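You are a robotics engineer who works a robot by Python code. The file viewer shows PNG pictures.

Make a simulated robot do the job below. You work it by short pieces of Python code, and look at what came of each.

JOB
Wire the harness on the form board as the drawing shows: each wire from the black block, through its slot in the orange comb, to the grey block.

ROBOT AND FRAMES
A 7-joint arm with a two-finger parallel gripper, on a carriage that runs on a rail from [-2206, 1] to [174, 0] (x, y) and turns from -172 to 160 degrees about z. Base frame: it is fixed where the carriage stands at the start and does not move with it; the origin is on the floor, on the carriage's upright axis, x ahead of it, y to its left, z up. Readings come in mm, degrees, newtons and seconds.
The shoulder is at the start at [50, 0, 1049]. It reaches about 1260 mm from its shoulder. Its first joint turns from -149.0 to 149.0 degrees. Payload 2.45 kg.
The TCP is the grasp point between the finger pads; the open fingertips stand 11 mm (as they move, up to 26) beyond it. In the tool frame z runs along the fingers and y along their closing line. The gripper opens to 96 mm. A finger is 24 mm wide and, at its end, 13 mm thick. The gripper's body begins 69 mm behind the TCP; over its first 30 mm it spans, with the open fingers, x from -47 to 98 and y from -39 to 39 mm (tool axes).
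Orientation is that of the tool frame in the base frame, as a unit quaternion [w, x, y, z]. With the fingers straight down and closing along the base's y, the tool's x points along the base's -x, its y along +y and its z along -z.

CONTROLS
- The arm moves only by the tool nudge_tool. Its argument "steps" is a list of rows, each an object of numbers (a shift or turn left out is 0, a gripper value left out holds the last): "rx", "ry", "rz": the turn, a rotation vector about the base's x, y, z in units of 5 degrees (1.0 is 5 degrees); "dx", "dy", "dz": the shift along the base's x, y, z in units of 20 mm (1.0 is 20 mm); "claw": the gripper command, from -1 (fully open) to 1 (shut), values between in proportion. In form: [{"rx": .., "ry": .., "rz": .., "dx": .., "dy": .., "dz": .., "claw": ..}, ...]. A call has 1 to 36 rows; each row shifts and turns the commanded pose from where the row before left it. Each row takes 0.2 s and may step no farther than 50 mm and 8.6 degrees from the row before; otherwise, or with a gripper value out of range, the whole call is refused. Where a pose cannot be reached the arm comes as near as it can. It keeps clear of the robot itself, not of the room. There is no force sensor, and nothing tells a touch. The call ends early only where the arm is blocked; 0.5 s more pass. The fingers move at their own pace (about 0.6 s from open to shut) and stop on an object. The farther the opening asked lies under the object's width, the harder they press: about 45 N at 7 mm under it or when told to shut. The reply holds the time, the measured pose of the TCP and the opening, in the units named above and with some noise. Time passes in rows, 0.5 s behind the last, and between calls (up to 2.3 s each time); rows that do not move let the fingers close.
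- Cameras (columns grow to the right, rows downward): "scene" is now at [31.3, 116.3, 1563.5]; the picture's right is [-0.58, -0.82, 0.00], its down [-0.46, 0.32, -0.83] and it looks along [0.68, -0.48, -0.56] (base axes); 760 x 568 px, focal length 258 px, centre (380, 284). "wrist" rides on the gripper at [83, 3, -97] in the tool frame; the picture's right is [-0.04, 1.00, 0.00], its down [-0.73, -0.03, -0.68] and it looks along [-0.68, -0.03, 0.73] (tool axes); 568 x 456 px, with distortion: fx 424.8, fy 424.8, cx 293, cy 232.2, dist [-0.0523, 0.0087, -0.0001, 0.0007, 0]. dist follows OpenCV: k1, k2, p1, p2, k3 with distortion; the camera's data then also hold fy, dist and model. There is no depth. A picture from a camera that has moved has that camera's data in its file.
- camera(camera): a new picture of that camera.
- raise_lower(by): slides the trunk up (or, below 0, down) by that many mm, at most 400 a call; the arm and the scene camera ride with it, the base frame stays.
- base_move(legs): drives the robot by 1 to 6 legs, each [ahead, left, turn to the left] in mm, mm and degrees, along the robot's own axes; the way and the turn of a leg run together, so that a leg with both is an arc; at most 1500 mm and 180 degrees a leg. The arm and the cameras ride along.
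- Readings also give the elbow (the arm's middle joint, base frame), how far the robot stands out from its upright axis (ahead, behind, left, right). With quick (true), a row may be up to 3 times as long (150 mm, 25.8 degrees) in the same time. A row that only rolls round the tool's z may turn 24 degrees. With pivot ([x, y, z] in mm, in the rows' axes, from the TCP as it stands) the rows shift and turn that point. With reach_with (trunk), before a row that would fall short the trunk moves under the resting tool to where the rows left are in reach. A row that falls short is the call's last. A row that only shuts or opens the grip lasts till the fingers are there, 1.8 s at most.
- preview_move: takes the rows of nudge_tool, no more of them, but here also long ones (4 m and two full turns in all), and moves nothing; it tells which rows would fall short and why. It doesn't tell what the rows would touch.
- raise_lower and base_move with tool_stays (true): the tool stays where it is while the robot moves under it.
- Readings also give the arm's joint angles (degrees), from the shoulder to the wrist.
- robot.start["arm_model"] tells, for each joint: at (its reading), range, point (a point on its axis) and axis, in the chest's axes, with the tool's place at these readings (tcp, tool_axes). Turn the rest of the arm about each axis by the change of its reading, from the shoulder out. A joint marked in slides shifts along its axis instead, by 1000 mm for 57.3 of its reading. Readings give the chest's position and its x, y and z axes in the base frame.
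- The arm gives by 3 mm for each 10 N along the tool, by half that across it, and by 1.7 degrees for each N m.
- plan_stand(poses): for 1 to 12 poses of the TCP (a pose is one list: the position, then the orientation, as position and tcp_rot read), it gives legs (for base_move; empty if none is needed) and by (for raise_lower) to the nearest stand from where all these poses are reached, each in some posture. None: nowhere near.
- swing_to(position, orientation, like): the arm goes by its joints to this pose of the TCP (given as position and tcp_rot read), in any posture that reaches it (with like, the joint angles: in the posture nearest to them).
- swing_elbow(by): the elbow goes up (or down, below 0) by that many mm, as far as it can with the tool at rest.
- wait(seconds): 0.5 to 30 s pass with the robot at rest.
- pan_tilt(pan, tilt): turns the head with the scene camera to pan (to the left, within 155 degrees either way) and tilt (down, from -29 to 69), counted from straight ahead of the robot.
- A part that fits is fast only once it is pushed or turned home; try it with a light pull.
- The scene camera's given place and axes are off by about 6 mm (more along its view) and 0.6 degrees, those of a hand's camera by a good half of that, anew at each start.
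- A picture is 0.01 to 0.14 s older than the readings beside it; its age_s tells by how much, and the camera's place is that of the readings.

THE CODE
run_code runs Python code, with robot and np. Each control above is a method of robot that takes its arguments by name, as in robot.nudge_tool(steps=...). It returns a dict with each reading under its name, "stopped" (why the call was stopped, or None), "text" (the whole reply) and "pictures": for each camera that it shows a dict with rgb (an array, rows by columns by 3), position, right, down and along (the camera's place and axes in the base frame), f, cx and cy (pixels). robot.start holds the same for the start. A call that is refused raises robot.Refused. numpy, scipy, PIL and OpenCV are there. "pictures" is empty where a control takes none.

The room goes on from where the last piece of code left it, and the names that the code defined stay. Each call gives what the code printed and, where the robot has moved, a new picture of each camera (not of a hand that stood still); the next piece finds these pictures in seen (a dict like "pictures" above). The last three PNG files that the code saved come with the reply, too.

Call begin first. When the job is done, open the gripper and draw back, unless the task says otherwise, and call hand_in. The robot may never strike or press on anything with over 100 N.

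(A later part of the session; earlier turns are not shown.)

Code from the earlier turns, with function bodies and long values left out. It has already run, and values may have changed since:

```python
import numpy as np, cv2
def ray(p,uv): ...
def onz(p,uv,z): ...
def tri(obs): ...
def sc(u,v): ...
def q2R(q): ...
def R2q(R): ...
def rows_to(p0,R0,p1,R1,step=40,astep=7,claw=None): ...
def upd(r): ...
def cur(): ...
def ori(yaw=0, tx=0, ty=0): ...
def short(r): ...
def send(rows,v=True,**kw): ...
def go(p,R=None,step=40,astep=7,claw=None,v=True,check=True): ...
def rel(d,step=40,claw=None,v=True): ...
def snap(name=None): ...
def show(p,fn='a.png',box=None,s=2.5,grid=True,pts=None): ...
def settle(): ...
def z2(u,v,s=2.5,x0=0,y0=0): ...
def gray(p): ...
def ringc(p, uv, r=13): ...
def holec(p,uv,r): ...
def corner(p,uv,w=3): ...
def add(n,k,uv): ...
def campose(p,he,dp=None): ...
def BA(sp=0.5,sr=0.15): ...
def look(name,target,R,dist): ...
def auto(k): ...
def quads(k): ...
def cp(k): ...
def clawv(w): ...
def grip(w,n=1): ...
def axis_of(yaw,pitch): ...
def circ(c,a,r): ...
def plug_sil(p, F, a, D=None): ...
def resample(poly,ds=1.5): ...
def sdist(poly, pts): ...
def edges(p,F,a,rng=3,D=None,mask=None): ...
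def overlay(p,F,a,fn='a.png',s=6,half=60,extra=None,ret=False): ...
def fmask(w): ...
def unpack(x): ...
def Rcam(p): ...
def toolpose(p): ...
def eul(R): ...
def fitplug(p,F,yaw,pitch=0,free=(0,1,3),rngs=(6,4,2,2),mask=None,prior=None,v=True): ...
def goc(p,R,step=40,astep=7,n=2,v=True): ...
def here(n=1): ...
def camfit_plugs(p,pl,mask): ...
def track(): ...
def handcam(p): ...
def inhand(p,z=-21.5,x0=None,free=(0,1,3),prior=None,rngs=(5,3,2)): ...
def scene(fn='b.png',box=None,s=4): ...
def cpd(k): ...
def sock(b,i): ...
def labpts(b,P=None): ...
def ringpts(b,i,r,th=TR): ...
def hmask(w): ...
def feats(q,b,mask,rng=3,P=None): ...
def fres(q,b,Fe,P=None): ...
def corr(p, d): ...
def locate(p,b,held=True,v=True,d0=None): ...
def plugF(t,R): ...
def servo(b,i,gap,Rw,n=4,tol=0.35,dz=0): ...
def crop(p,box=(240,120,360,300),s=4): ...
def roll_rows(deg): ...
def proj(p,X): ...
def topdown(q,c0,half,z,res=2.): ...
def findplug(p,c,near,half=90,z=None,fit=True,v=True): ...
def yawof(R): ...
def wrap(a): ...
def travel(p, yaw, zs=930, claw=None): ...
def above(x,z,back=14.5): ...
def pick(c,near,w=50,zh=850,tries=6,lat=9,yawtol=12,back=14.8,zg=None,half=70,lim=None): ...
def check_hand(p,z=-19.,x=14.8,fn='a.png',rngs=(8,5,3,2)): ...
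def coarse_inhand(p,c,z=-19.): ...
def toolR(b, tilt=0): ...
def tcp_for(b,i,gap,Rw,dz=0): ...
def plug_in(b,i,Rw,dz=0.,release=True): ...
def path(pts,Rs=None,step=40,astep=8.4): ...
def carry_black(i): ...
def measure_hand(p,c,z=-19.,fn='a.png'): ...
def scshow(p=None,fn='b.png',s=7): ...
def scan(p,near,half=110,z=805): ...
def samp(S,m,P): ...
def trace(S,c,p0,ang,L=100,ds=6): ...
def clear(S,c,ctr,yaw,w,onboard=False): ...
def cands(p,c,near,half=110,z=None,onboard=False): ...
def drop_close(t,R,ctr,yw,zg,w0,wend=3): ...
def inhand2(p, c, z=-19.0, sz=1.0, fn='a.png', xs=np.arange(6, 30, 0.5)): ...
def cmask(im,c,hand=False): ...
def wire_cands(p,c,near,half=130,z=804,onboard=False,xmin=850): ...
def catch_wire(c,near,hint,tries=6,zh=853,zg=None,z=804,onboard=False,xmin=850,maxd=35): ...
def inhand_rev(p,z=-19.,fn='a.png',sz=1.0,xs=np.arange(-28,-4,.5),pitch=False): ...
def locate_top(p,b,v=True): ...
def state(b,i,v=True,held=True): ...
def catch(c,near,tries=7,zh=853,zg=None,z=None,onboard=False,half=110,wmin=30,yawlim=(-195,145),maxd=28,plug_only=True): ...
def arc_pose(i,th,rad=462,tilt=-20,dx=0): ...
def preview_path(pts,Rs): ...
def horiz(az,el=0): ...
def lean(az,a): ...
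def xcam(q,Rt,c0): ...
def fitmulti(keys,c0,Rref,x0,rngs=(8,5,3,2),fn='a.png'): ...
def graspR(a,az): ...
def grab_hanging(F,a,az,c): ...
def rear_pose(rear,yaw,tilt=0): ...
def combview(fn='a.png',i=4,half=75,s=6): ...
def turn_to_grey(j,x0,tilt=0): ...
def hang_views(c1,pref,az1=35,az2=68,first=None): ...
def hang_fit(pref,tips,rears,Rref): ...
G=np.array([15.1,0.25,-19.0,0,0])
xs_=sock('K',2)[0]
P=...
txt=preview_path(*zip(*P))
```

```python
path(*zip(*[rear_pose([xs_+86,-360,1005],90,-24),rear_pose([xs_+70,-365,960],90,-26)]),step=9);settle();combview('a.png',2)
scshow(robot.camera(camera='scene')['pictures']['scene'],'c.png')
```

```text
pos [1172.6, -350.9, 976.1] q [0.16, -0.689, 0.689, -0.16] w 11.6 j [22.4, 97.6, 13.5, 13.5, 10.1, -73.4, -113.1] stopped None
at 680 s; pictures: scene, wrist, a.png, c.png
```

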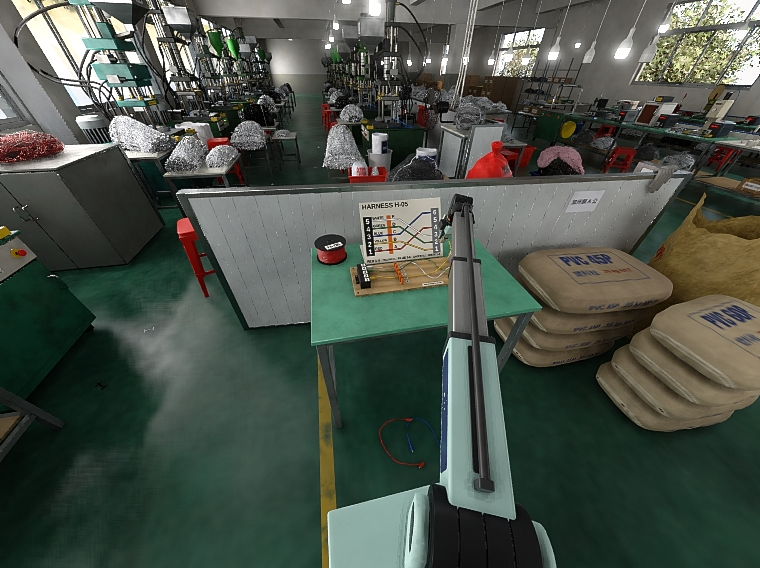

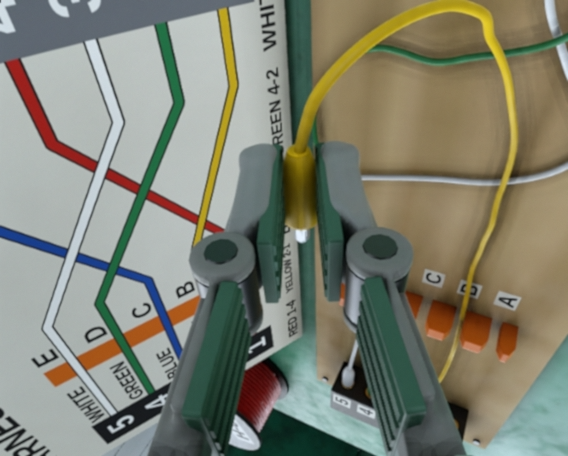

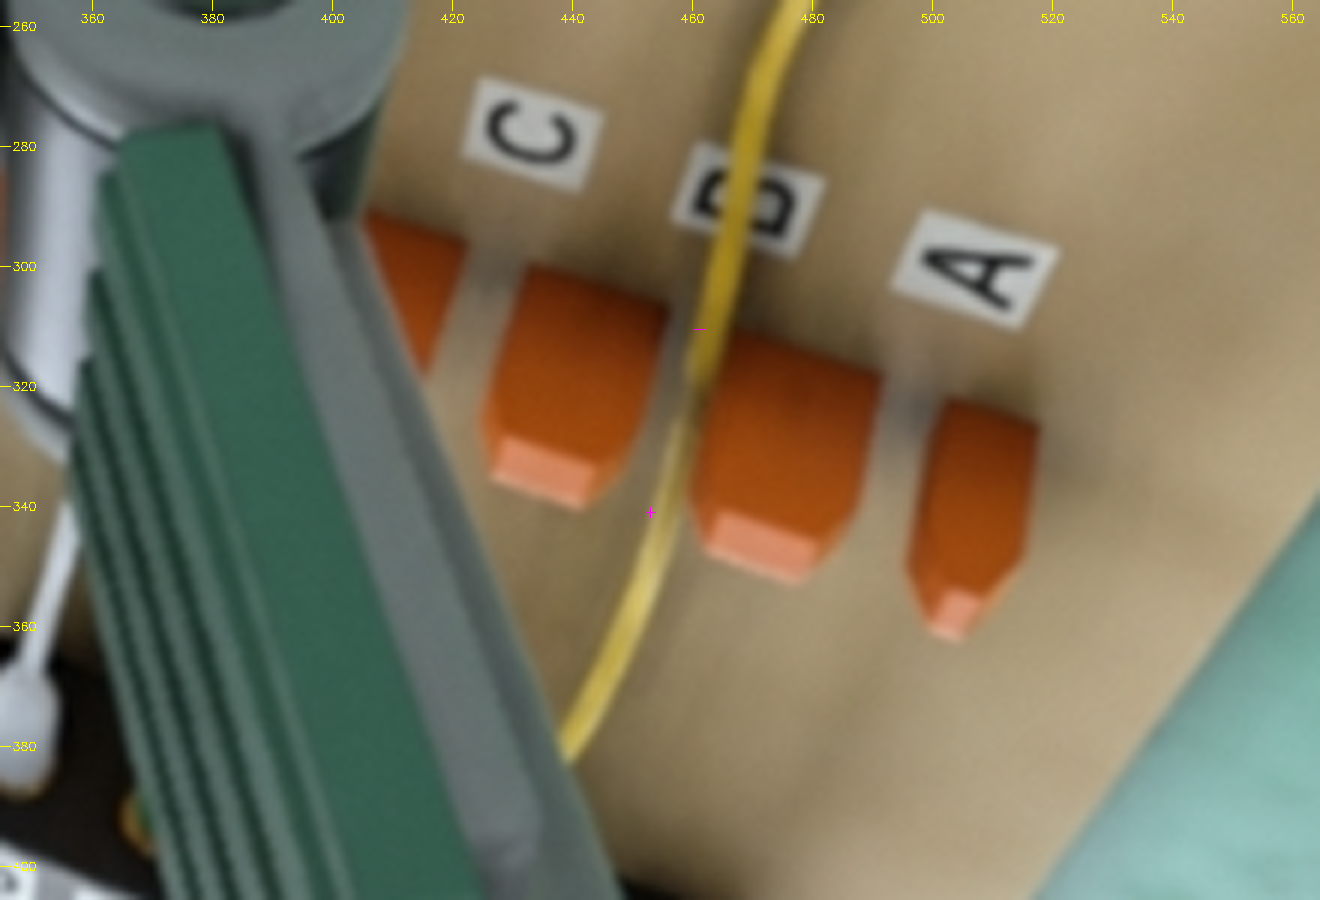

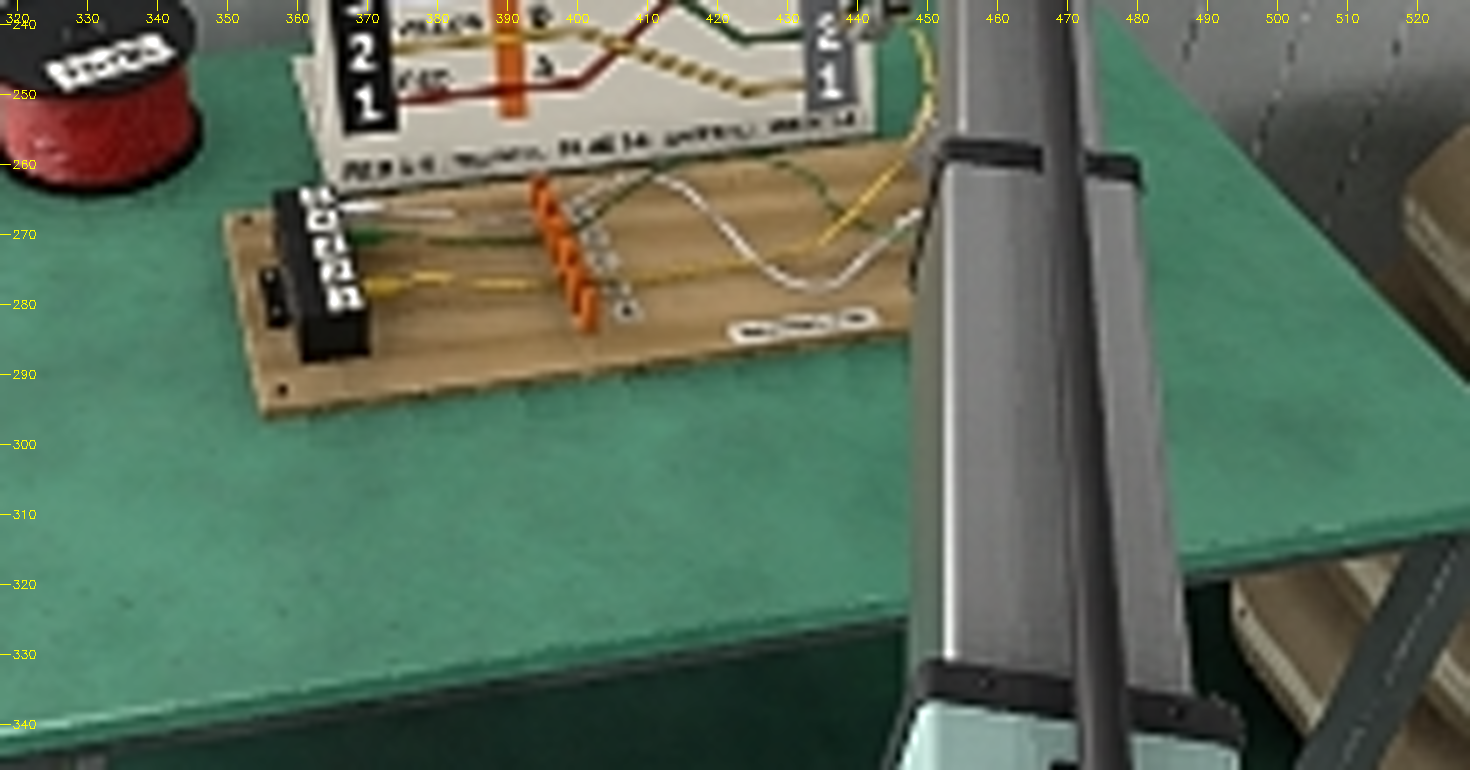

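```python
Rw=turn_to_grey(1,xs_+65)
p=snap('y_g');overlay(handcam(p),G[:3],axis_of(0,0),fn='a.png')
scshow(robot.camera(camera='scene')['pictures']['scene'],'b.png')
```

```text
every row is in reach
pos [1069.2, -386.8, 859.6] q [0.001, 0.706, 0.708, -0.001] w 11.6 j [24.5, 91.7, 13.5, 13.5, 0.0, -91.5, 65.5] stopped None
at 694 s; pictures: scene, wrist, a.png, b.png
```

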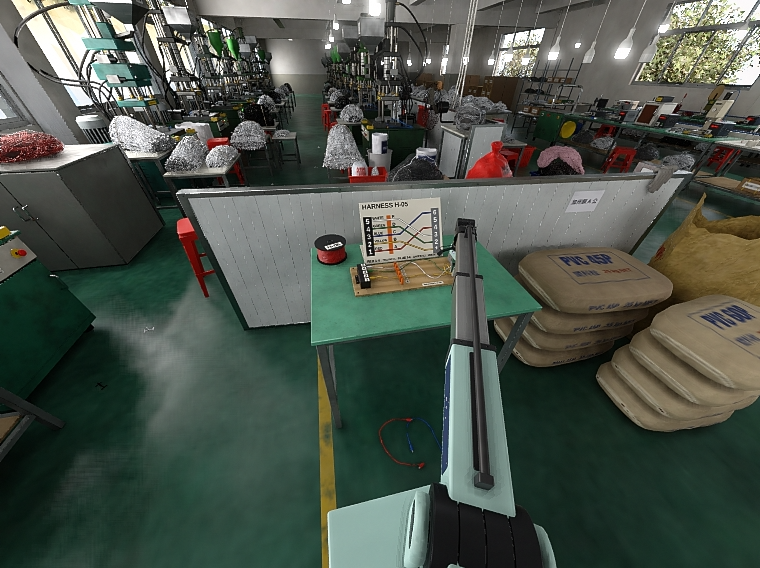

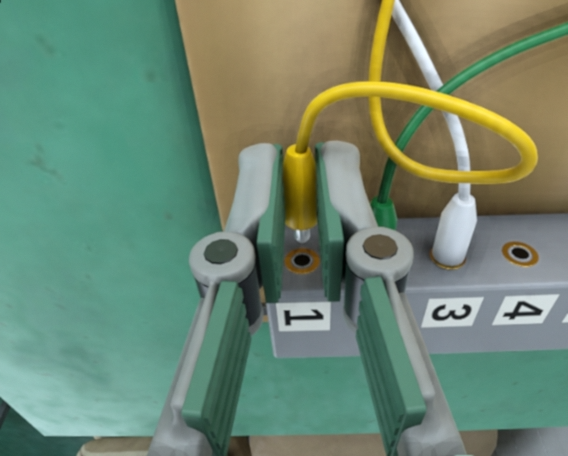

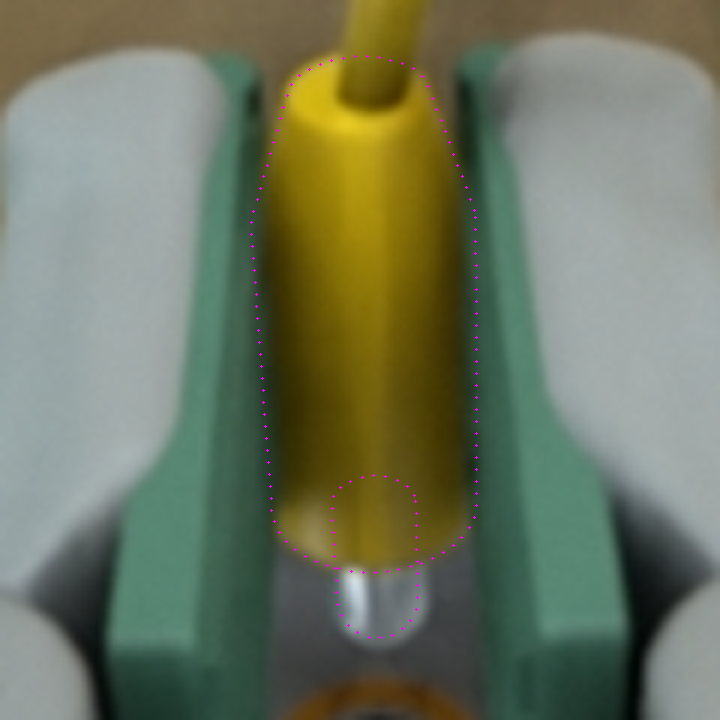

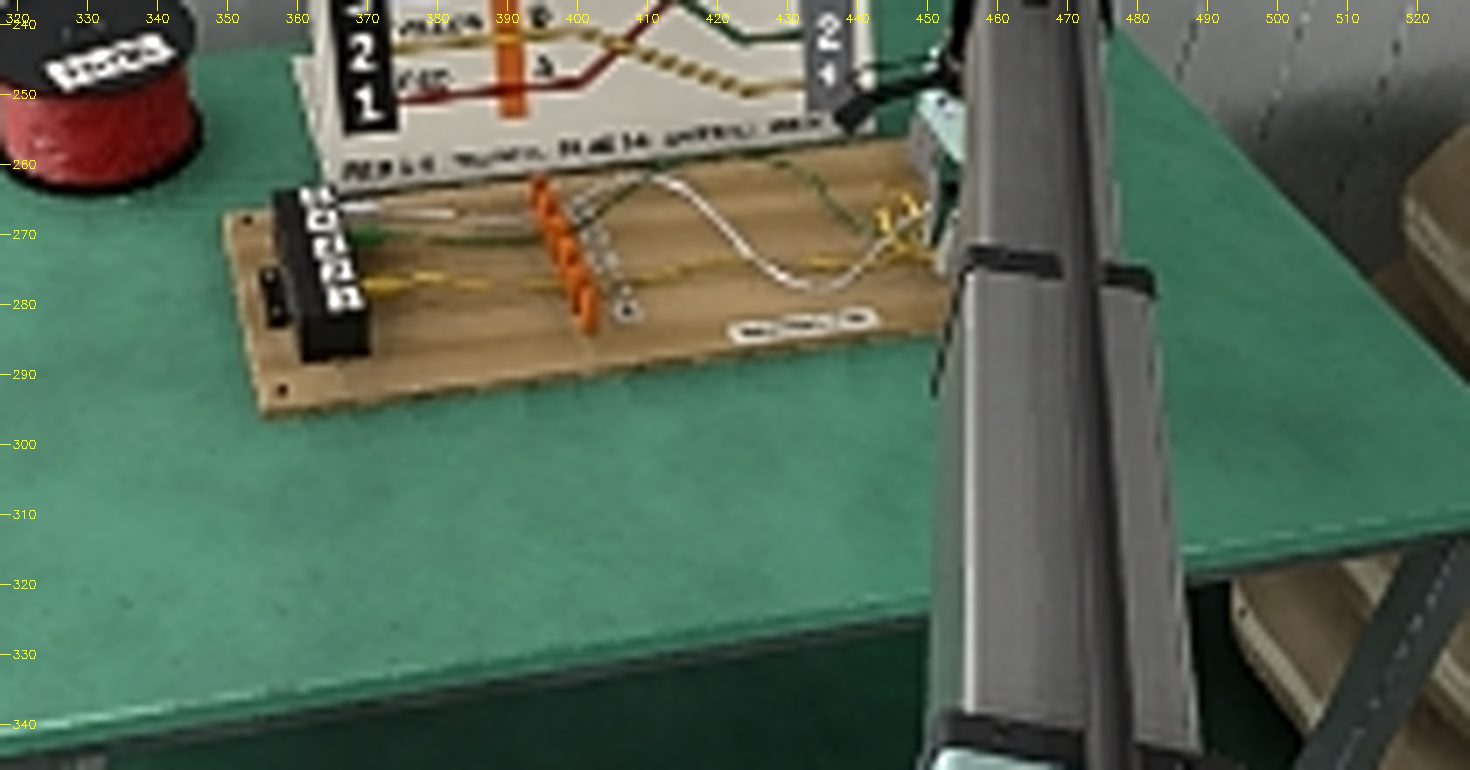

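```python
P=[([1065,-388,890],ori(-90)),([1020,-420,890],ori(-100)),([975,-455,880],ori(-112)),([950,-468,865],ori(-115))]
path(*zip(*P),step=12,astep=5);settle();p=snap('y_o');scshow(robot.camera(camera='scene')['pictures']['scene'],'a.png')
```

```text
pos [950.7, -468.6, 864.1] q [-0.001, 0.844, 0.536, 0.002] w 11.6 j [32.8, 92.1, 11.7, 11.7, 0.2, -92.1, 82.3] stopped None
at 702 s; pictures: scene, wrist, a.png
```

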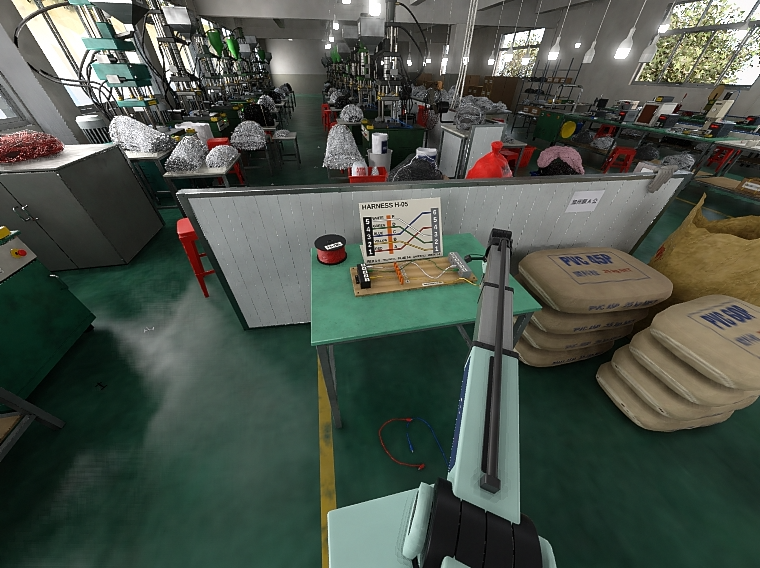

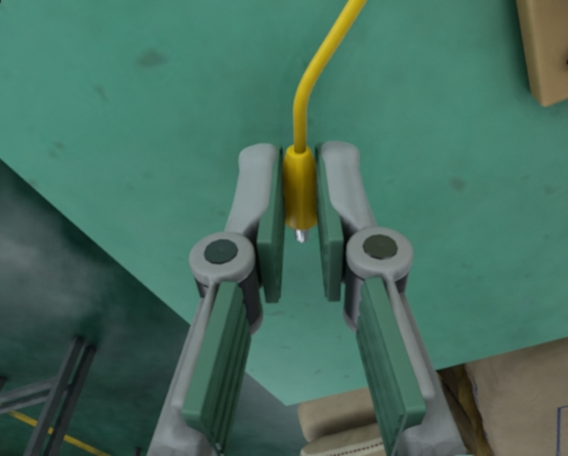

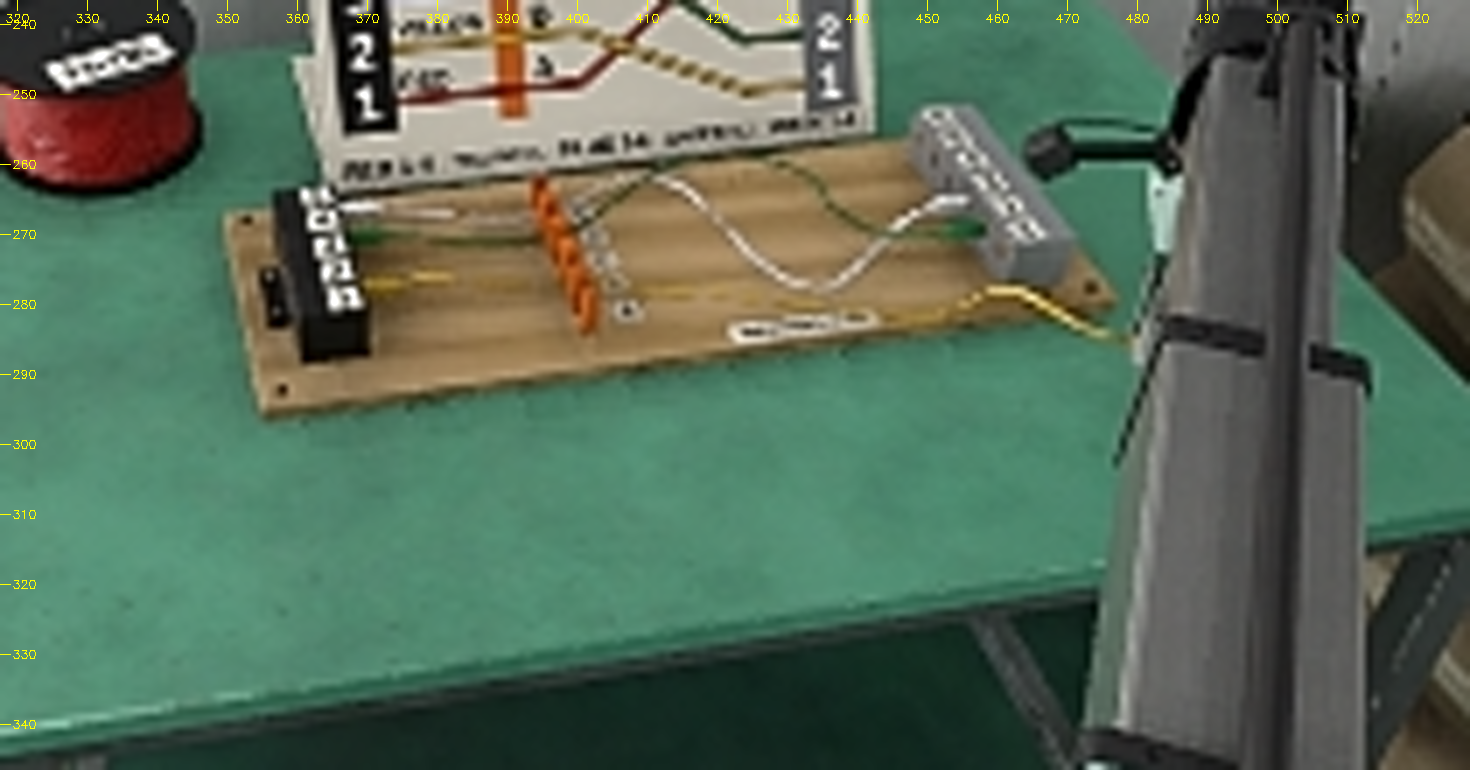

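```python
import inspect
print(cur())
print(G)
```

```text
(array([ 950.6, -468.7,  864. ]), Rotation.from_matrix(array([[ 0.4,  0.9,  0. ],
                            [ 0.9, -0.4,  0. ],
                            [ 0. ,  0. , -1. ]])))
[ 15.1   0.2 -19.    0.    0. ]
at 702 s; pictures: none, as the robot has not moved
```

```python
p=snap('y0');show(p,'a.png',s=2)
sp=robot.camera(camera='scene')['pictures']['scene'];show(sp,'c.png',s=2);scshow(sp,'b.png')
Rw=toolR('G');print(tcp_for('G',1,24,Rw,2))
```

```text
[1069.  -385.3  858.4]
at 706 s; pictures: a.png, c.png, b.png
```

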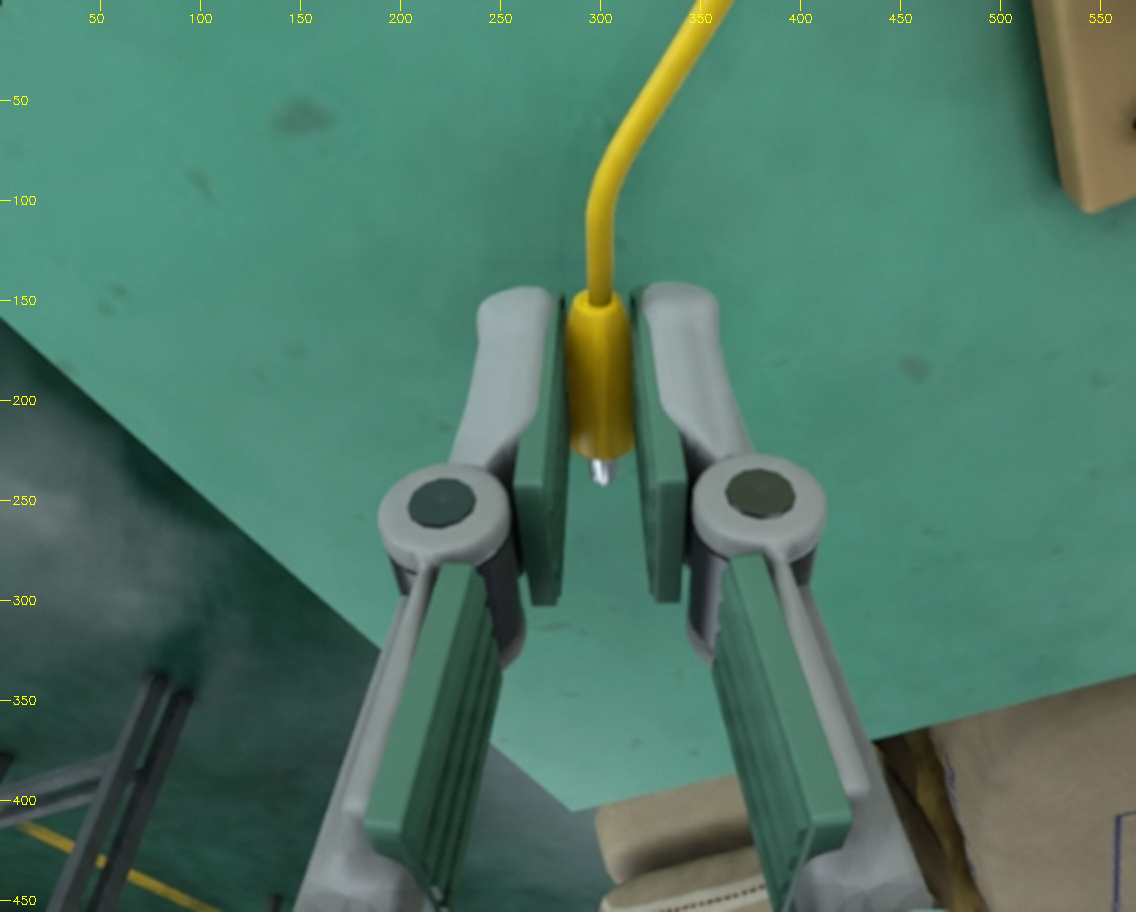

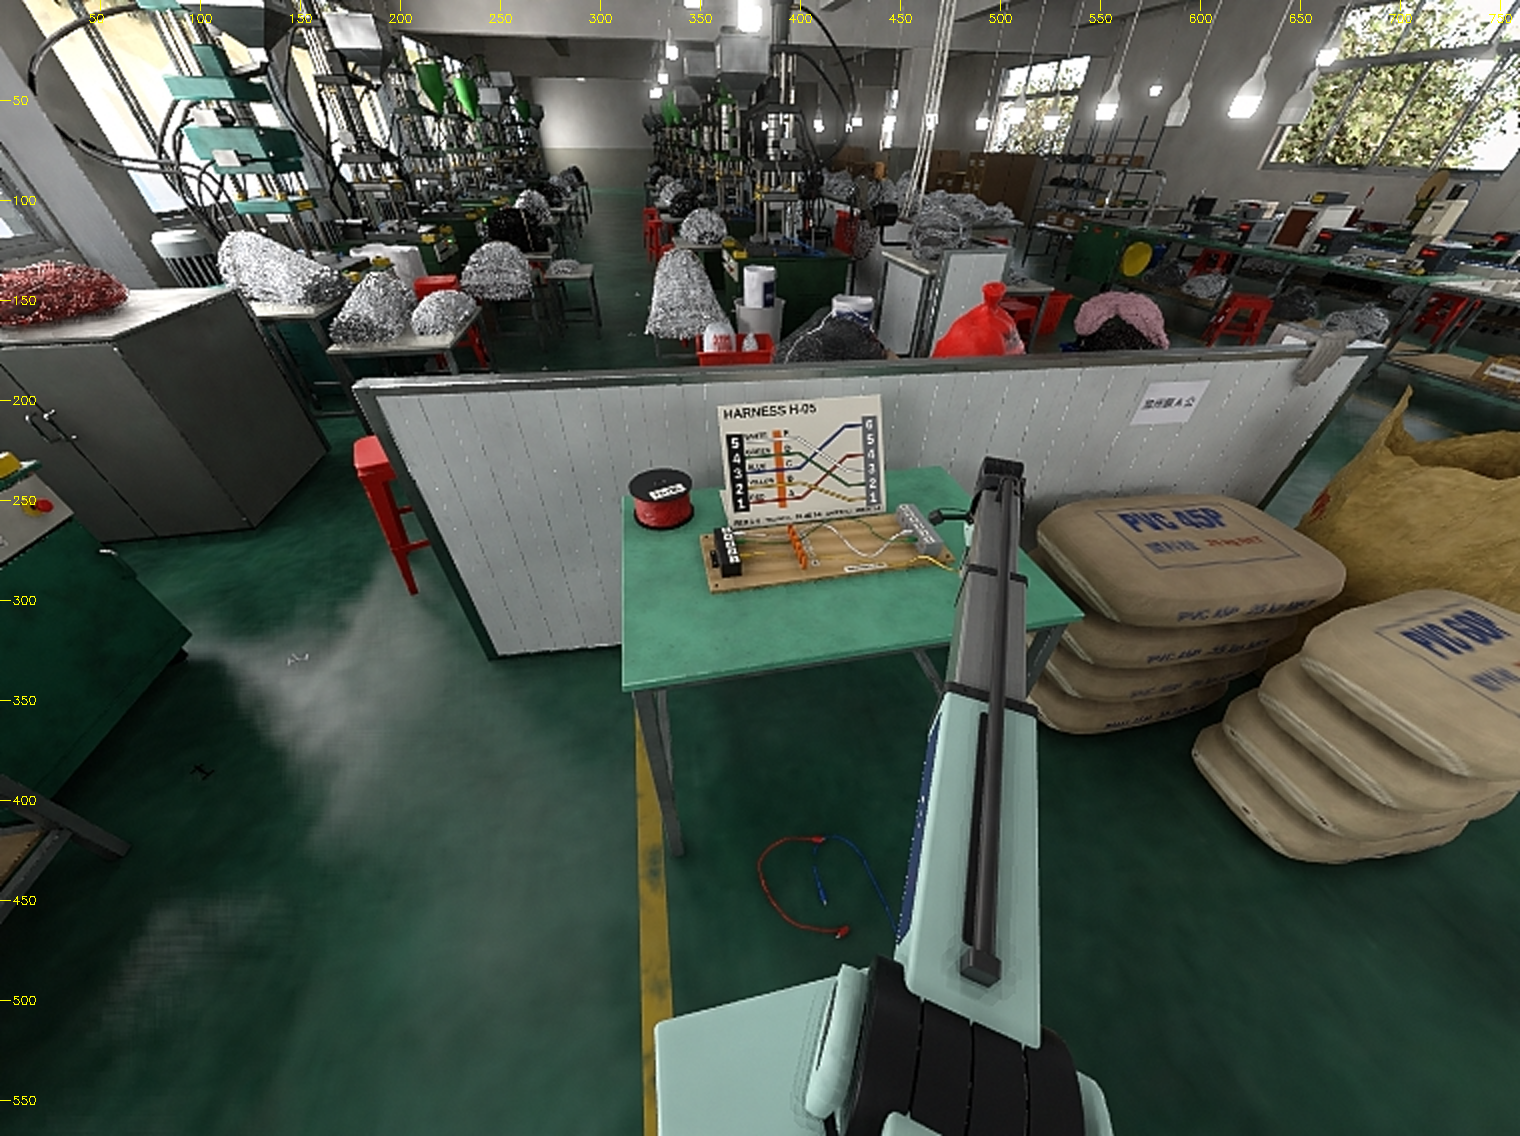

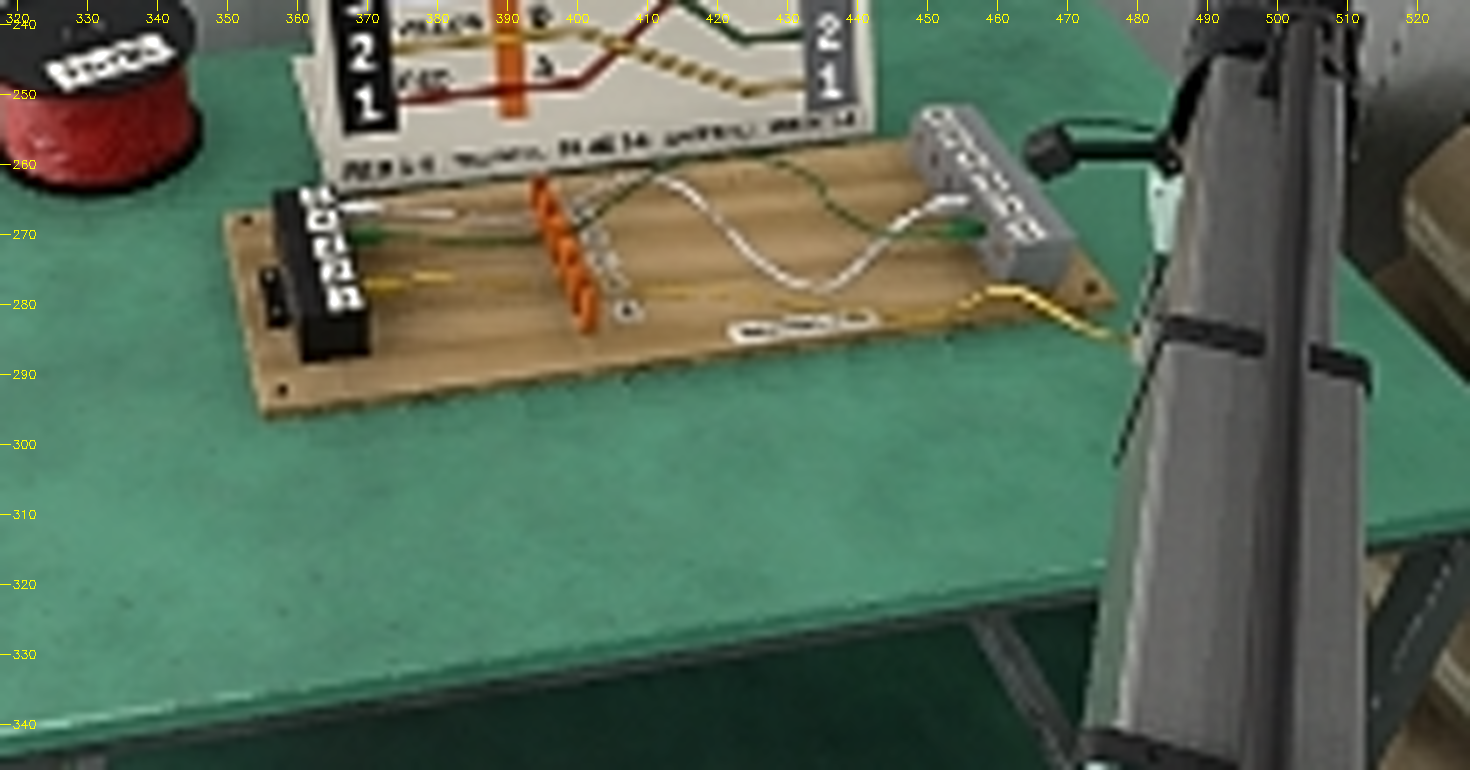

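```python
P=[([965,-420,862],ori(-95)),([990,-385,862],ori(-75))]
txt=preview_path(*zip(*P));print(txt)
path(*zip(*P),step=12,astep=5)
scshow(robot.camera(camera='scene')['pictures']['scene'],'b.png');p=snap('y1');show(p,'a.png',s=2)
```

```text
every row is in reach
pos [989.4, -384.5, 862.2] q [0.0, 0.608, 0.794, -0.001] w 12.2 j [26.6, 92.0, 11.4, 11.4, 0.0, -92.1, 48.4] stopped None
at 714 s; pictures: scene, wrist, b.png, a.png
```

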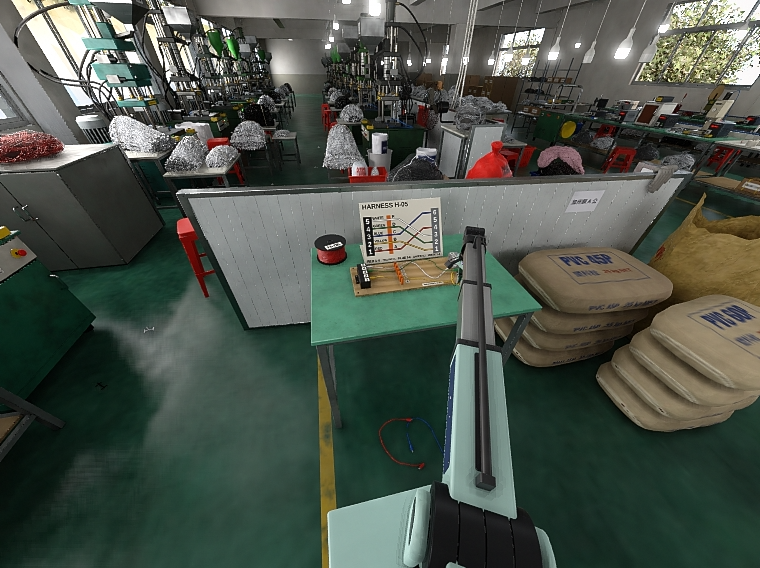

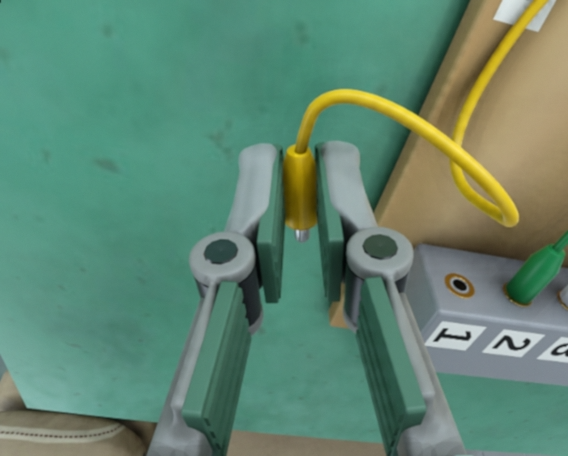

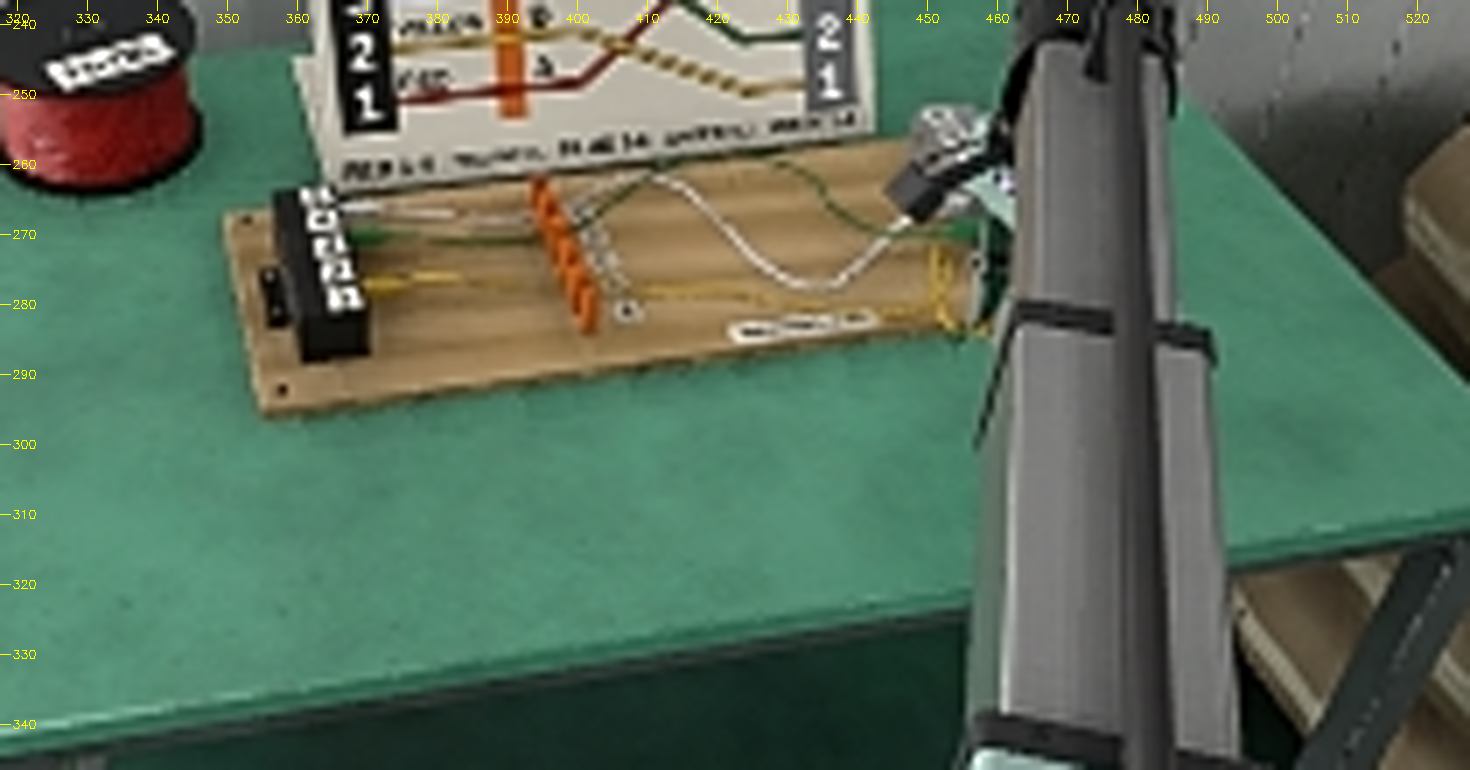

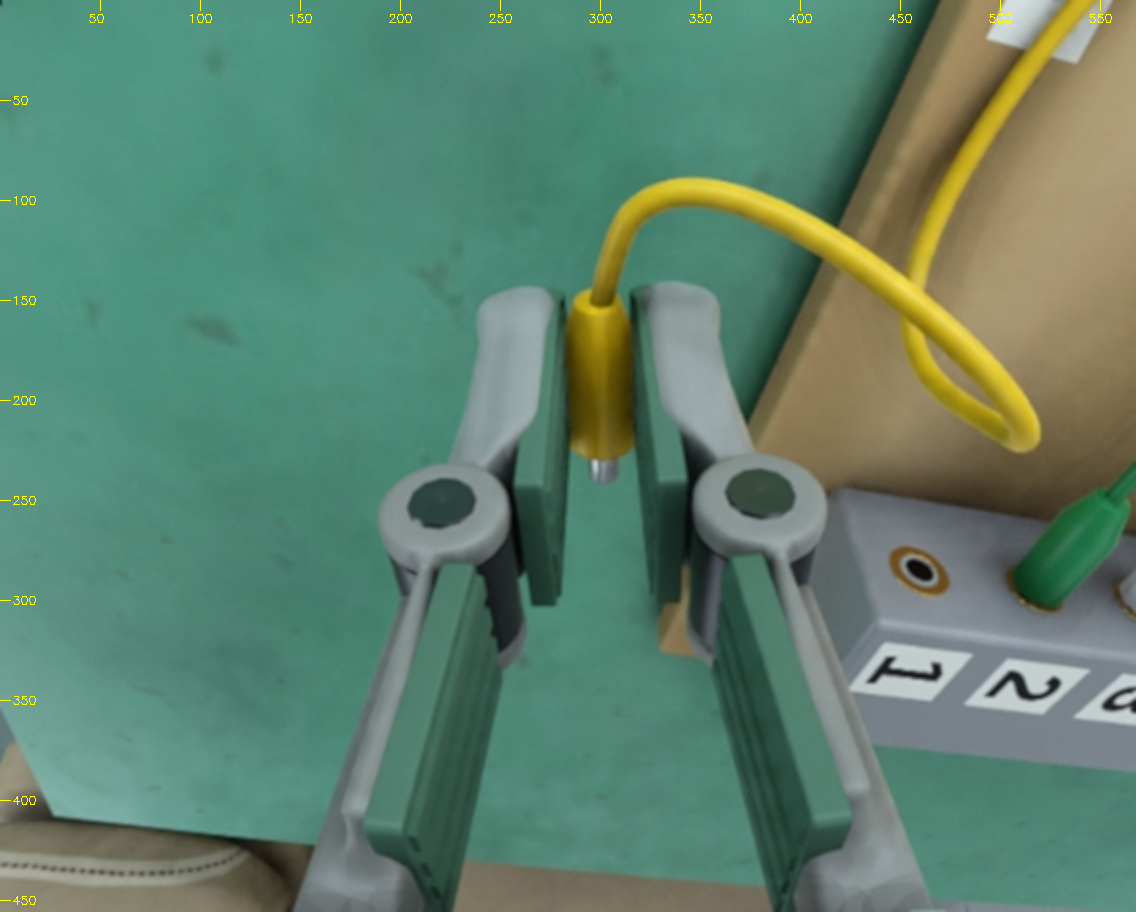

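```python
P=[([950,-420,875],ori(-105)),([900,-410,890],ori(-125)),([860,-385,890],ori(-135))]
txt=preview_path(*zip(*P));print(txt)
path(*zip(*P),step=14,astep=5)
scshow(robot.camera(camera='scene')['pictures']['scene'],'b.png')
```

```text
every row is in reach
pos [859.5, -386.3, 890.0] q [0.0, 0.924, 0.383, 0.001] w 12.2 j [31.2, 94.5, 8.2, 8.2, 0.1, -94.4, 103.9] stopped None
at 721 s; pictures: scene, wrist, b.png
```

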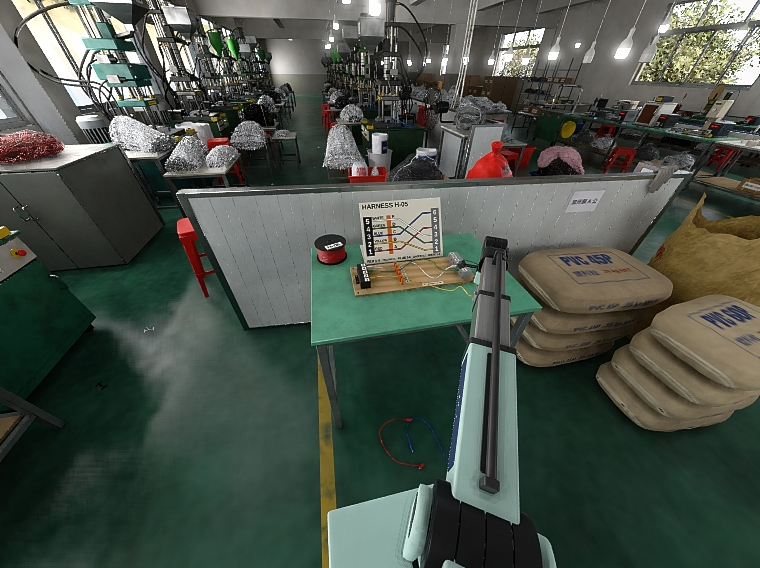

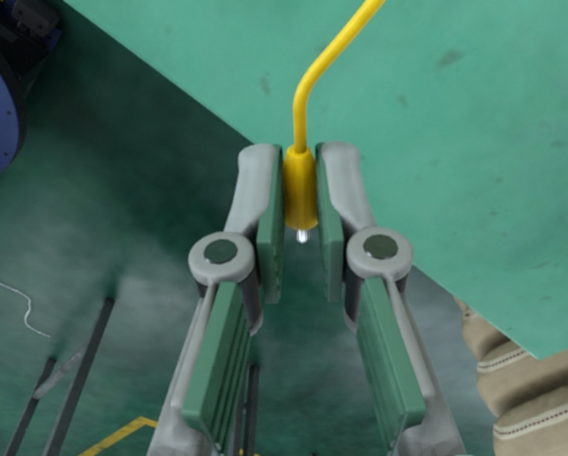

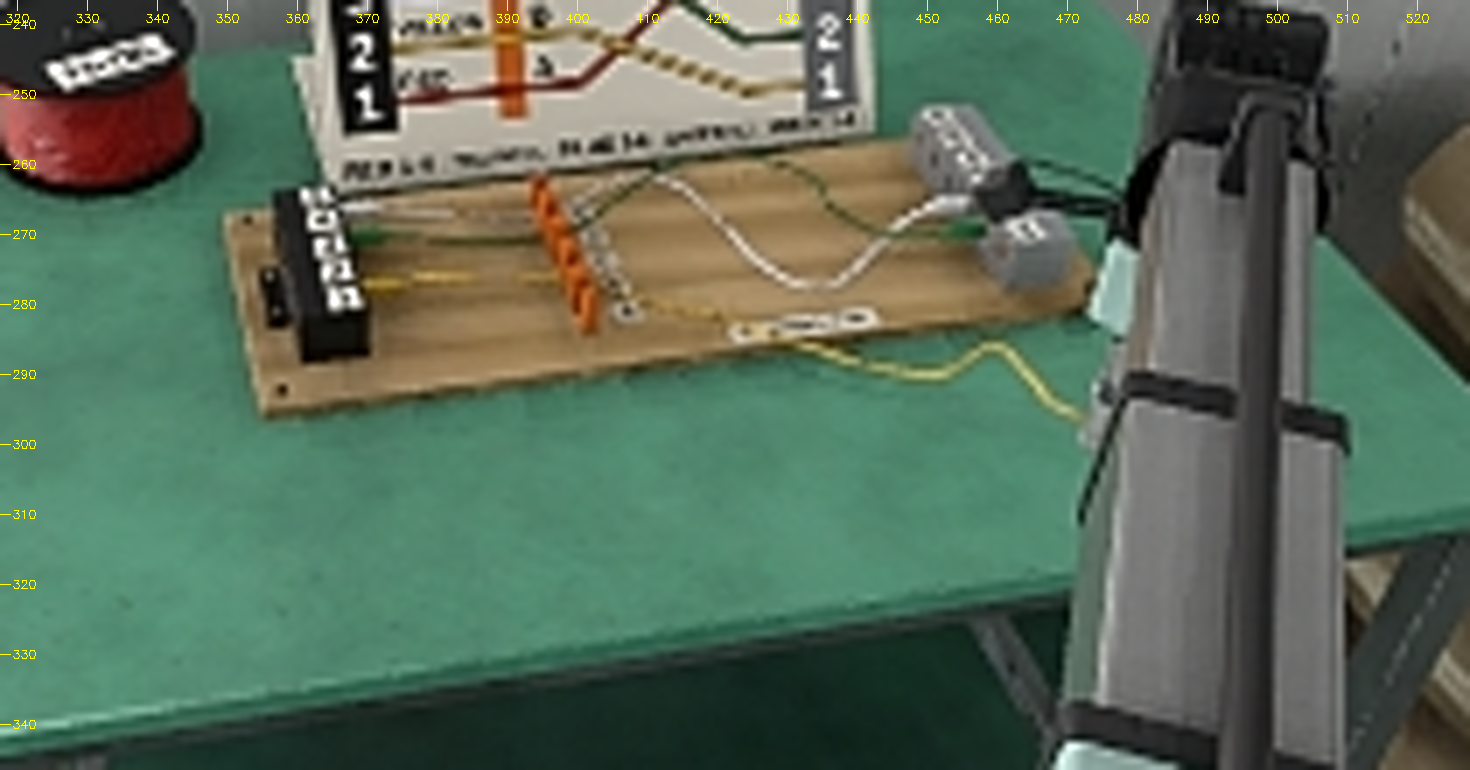

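```python
P=[([900,-430,875],ori(-105)),([950,-460,865],ori(-80)),([1000,-455,862],ori(-60))]
txt=preview_path(*zip(*P));print(txt)
path(*zip(*P),step=14,astep=5)
scshow(robot.camera(camera='scene')['pictures']['scene'],'b.png')
```

```text
every row is in reach
pos [1001.6, -455.0, 862.9] q [0.001, 0.502, 0.865, -0.001] w 12.2 j [30.2, 91.9, 12.7, 12.7, -0.1, -91.9, 30.1] stopped None
at 729 s; pictures: scene, wrist, b.png
```

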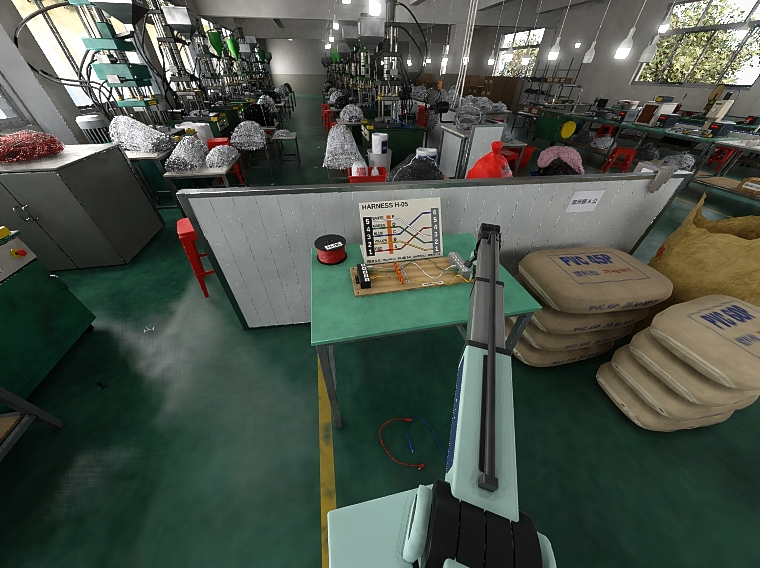

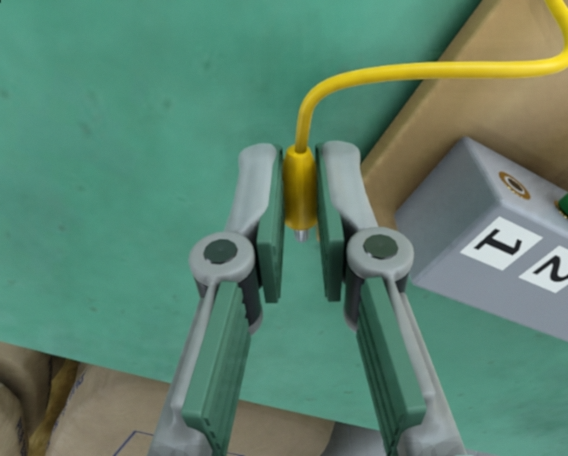

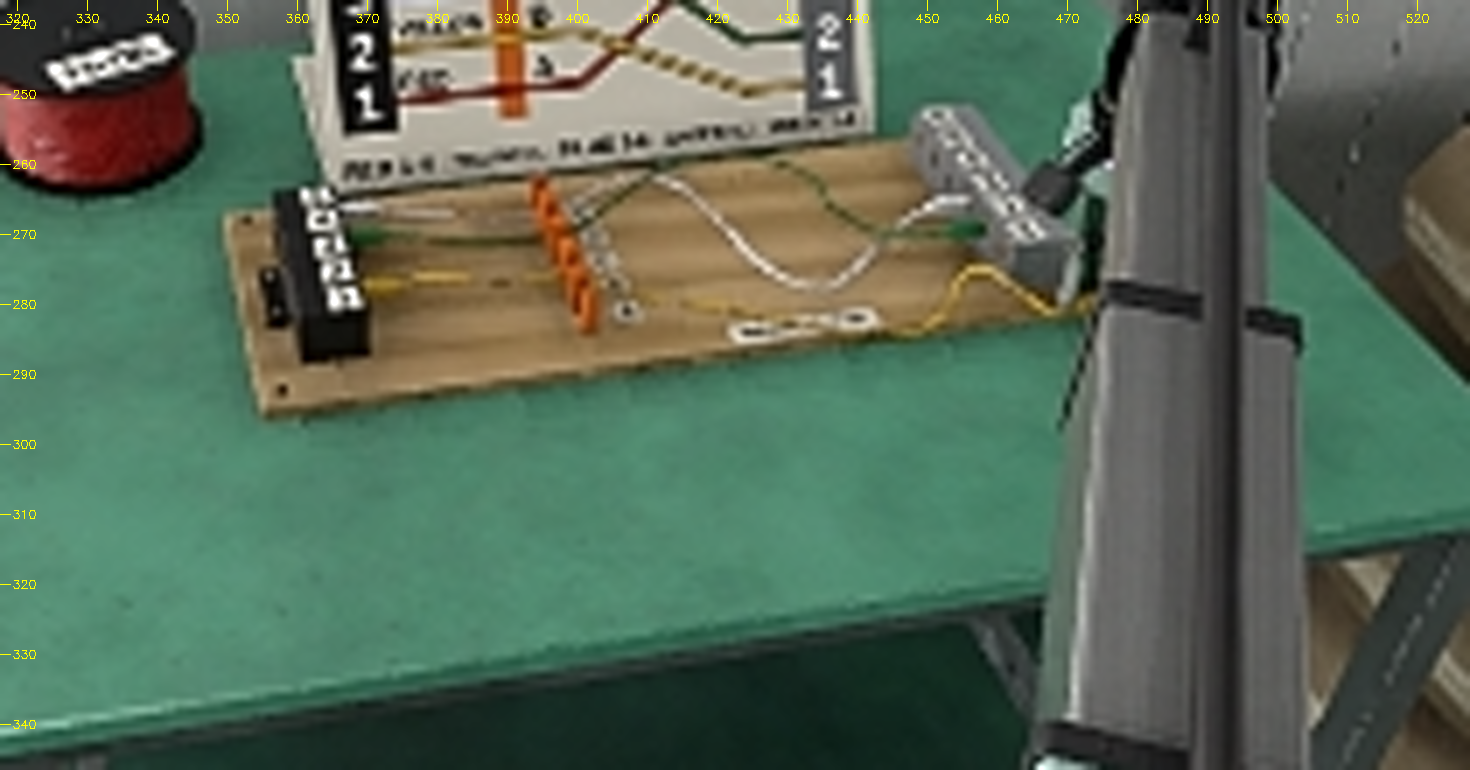

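```python
Rw=toolR('G');tg=tcp_for('G',1,24,Rw,2)
P=[([1020,-430,890],ori(-60)),([1075,-420,900],ori(-55)),([1090,-400,895],ori(-60)),([1080,-383,875],ori(-75)),(tg,Rw)]
txt=preview_path(*zip(*P));print(txt)
path(*zip(*P),step=10,astep=5)
scshow(robot.camera(camera='scene')['pictures']['scene'],'b.png');p=snap('y1');show(p,'a.png',s=2)
print(inhand2(p,'yellow',-19,xs=np.arange(10,21,.5)))
```

```text
every row is in reach
pos [1069.0, -385.3, 858.4] q [0.001, 0.706, 0.708, -0.003] w 12.2 j [24.3, 91.6, 13.5, 13.5, -0.2, -91.5, 65.5] stopped None
coarse 15.0 0.27
plug [14.44, 0.63, -18.12, 0.85, 0.0] n 55 19 rms 1.60
[ 14.4   0.6 -18.1   0.9   0. ]
at 739 s; pictures: scene, wrist, b.png, a.png
```

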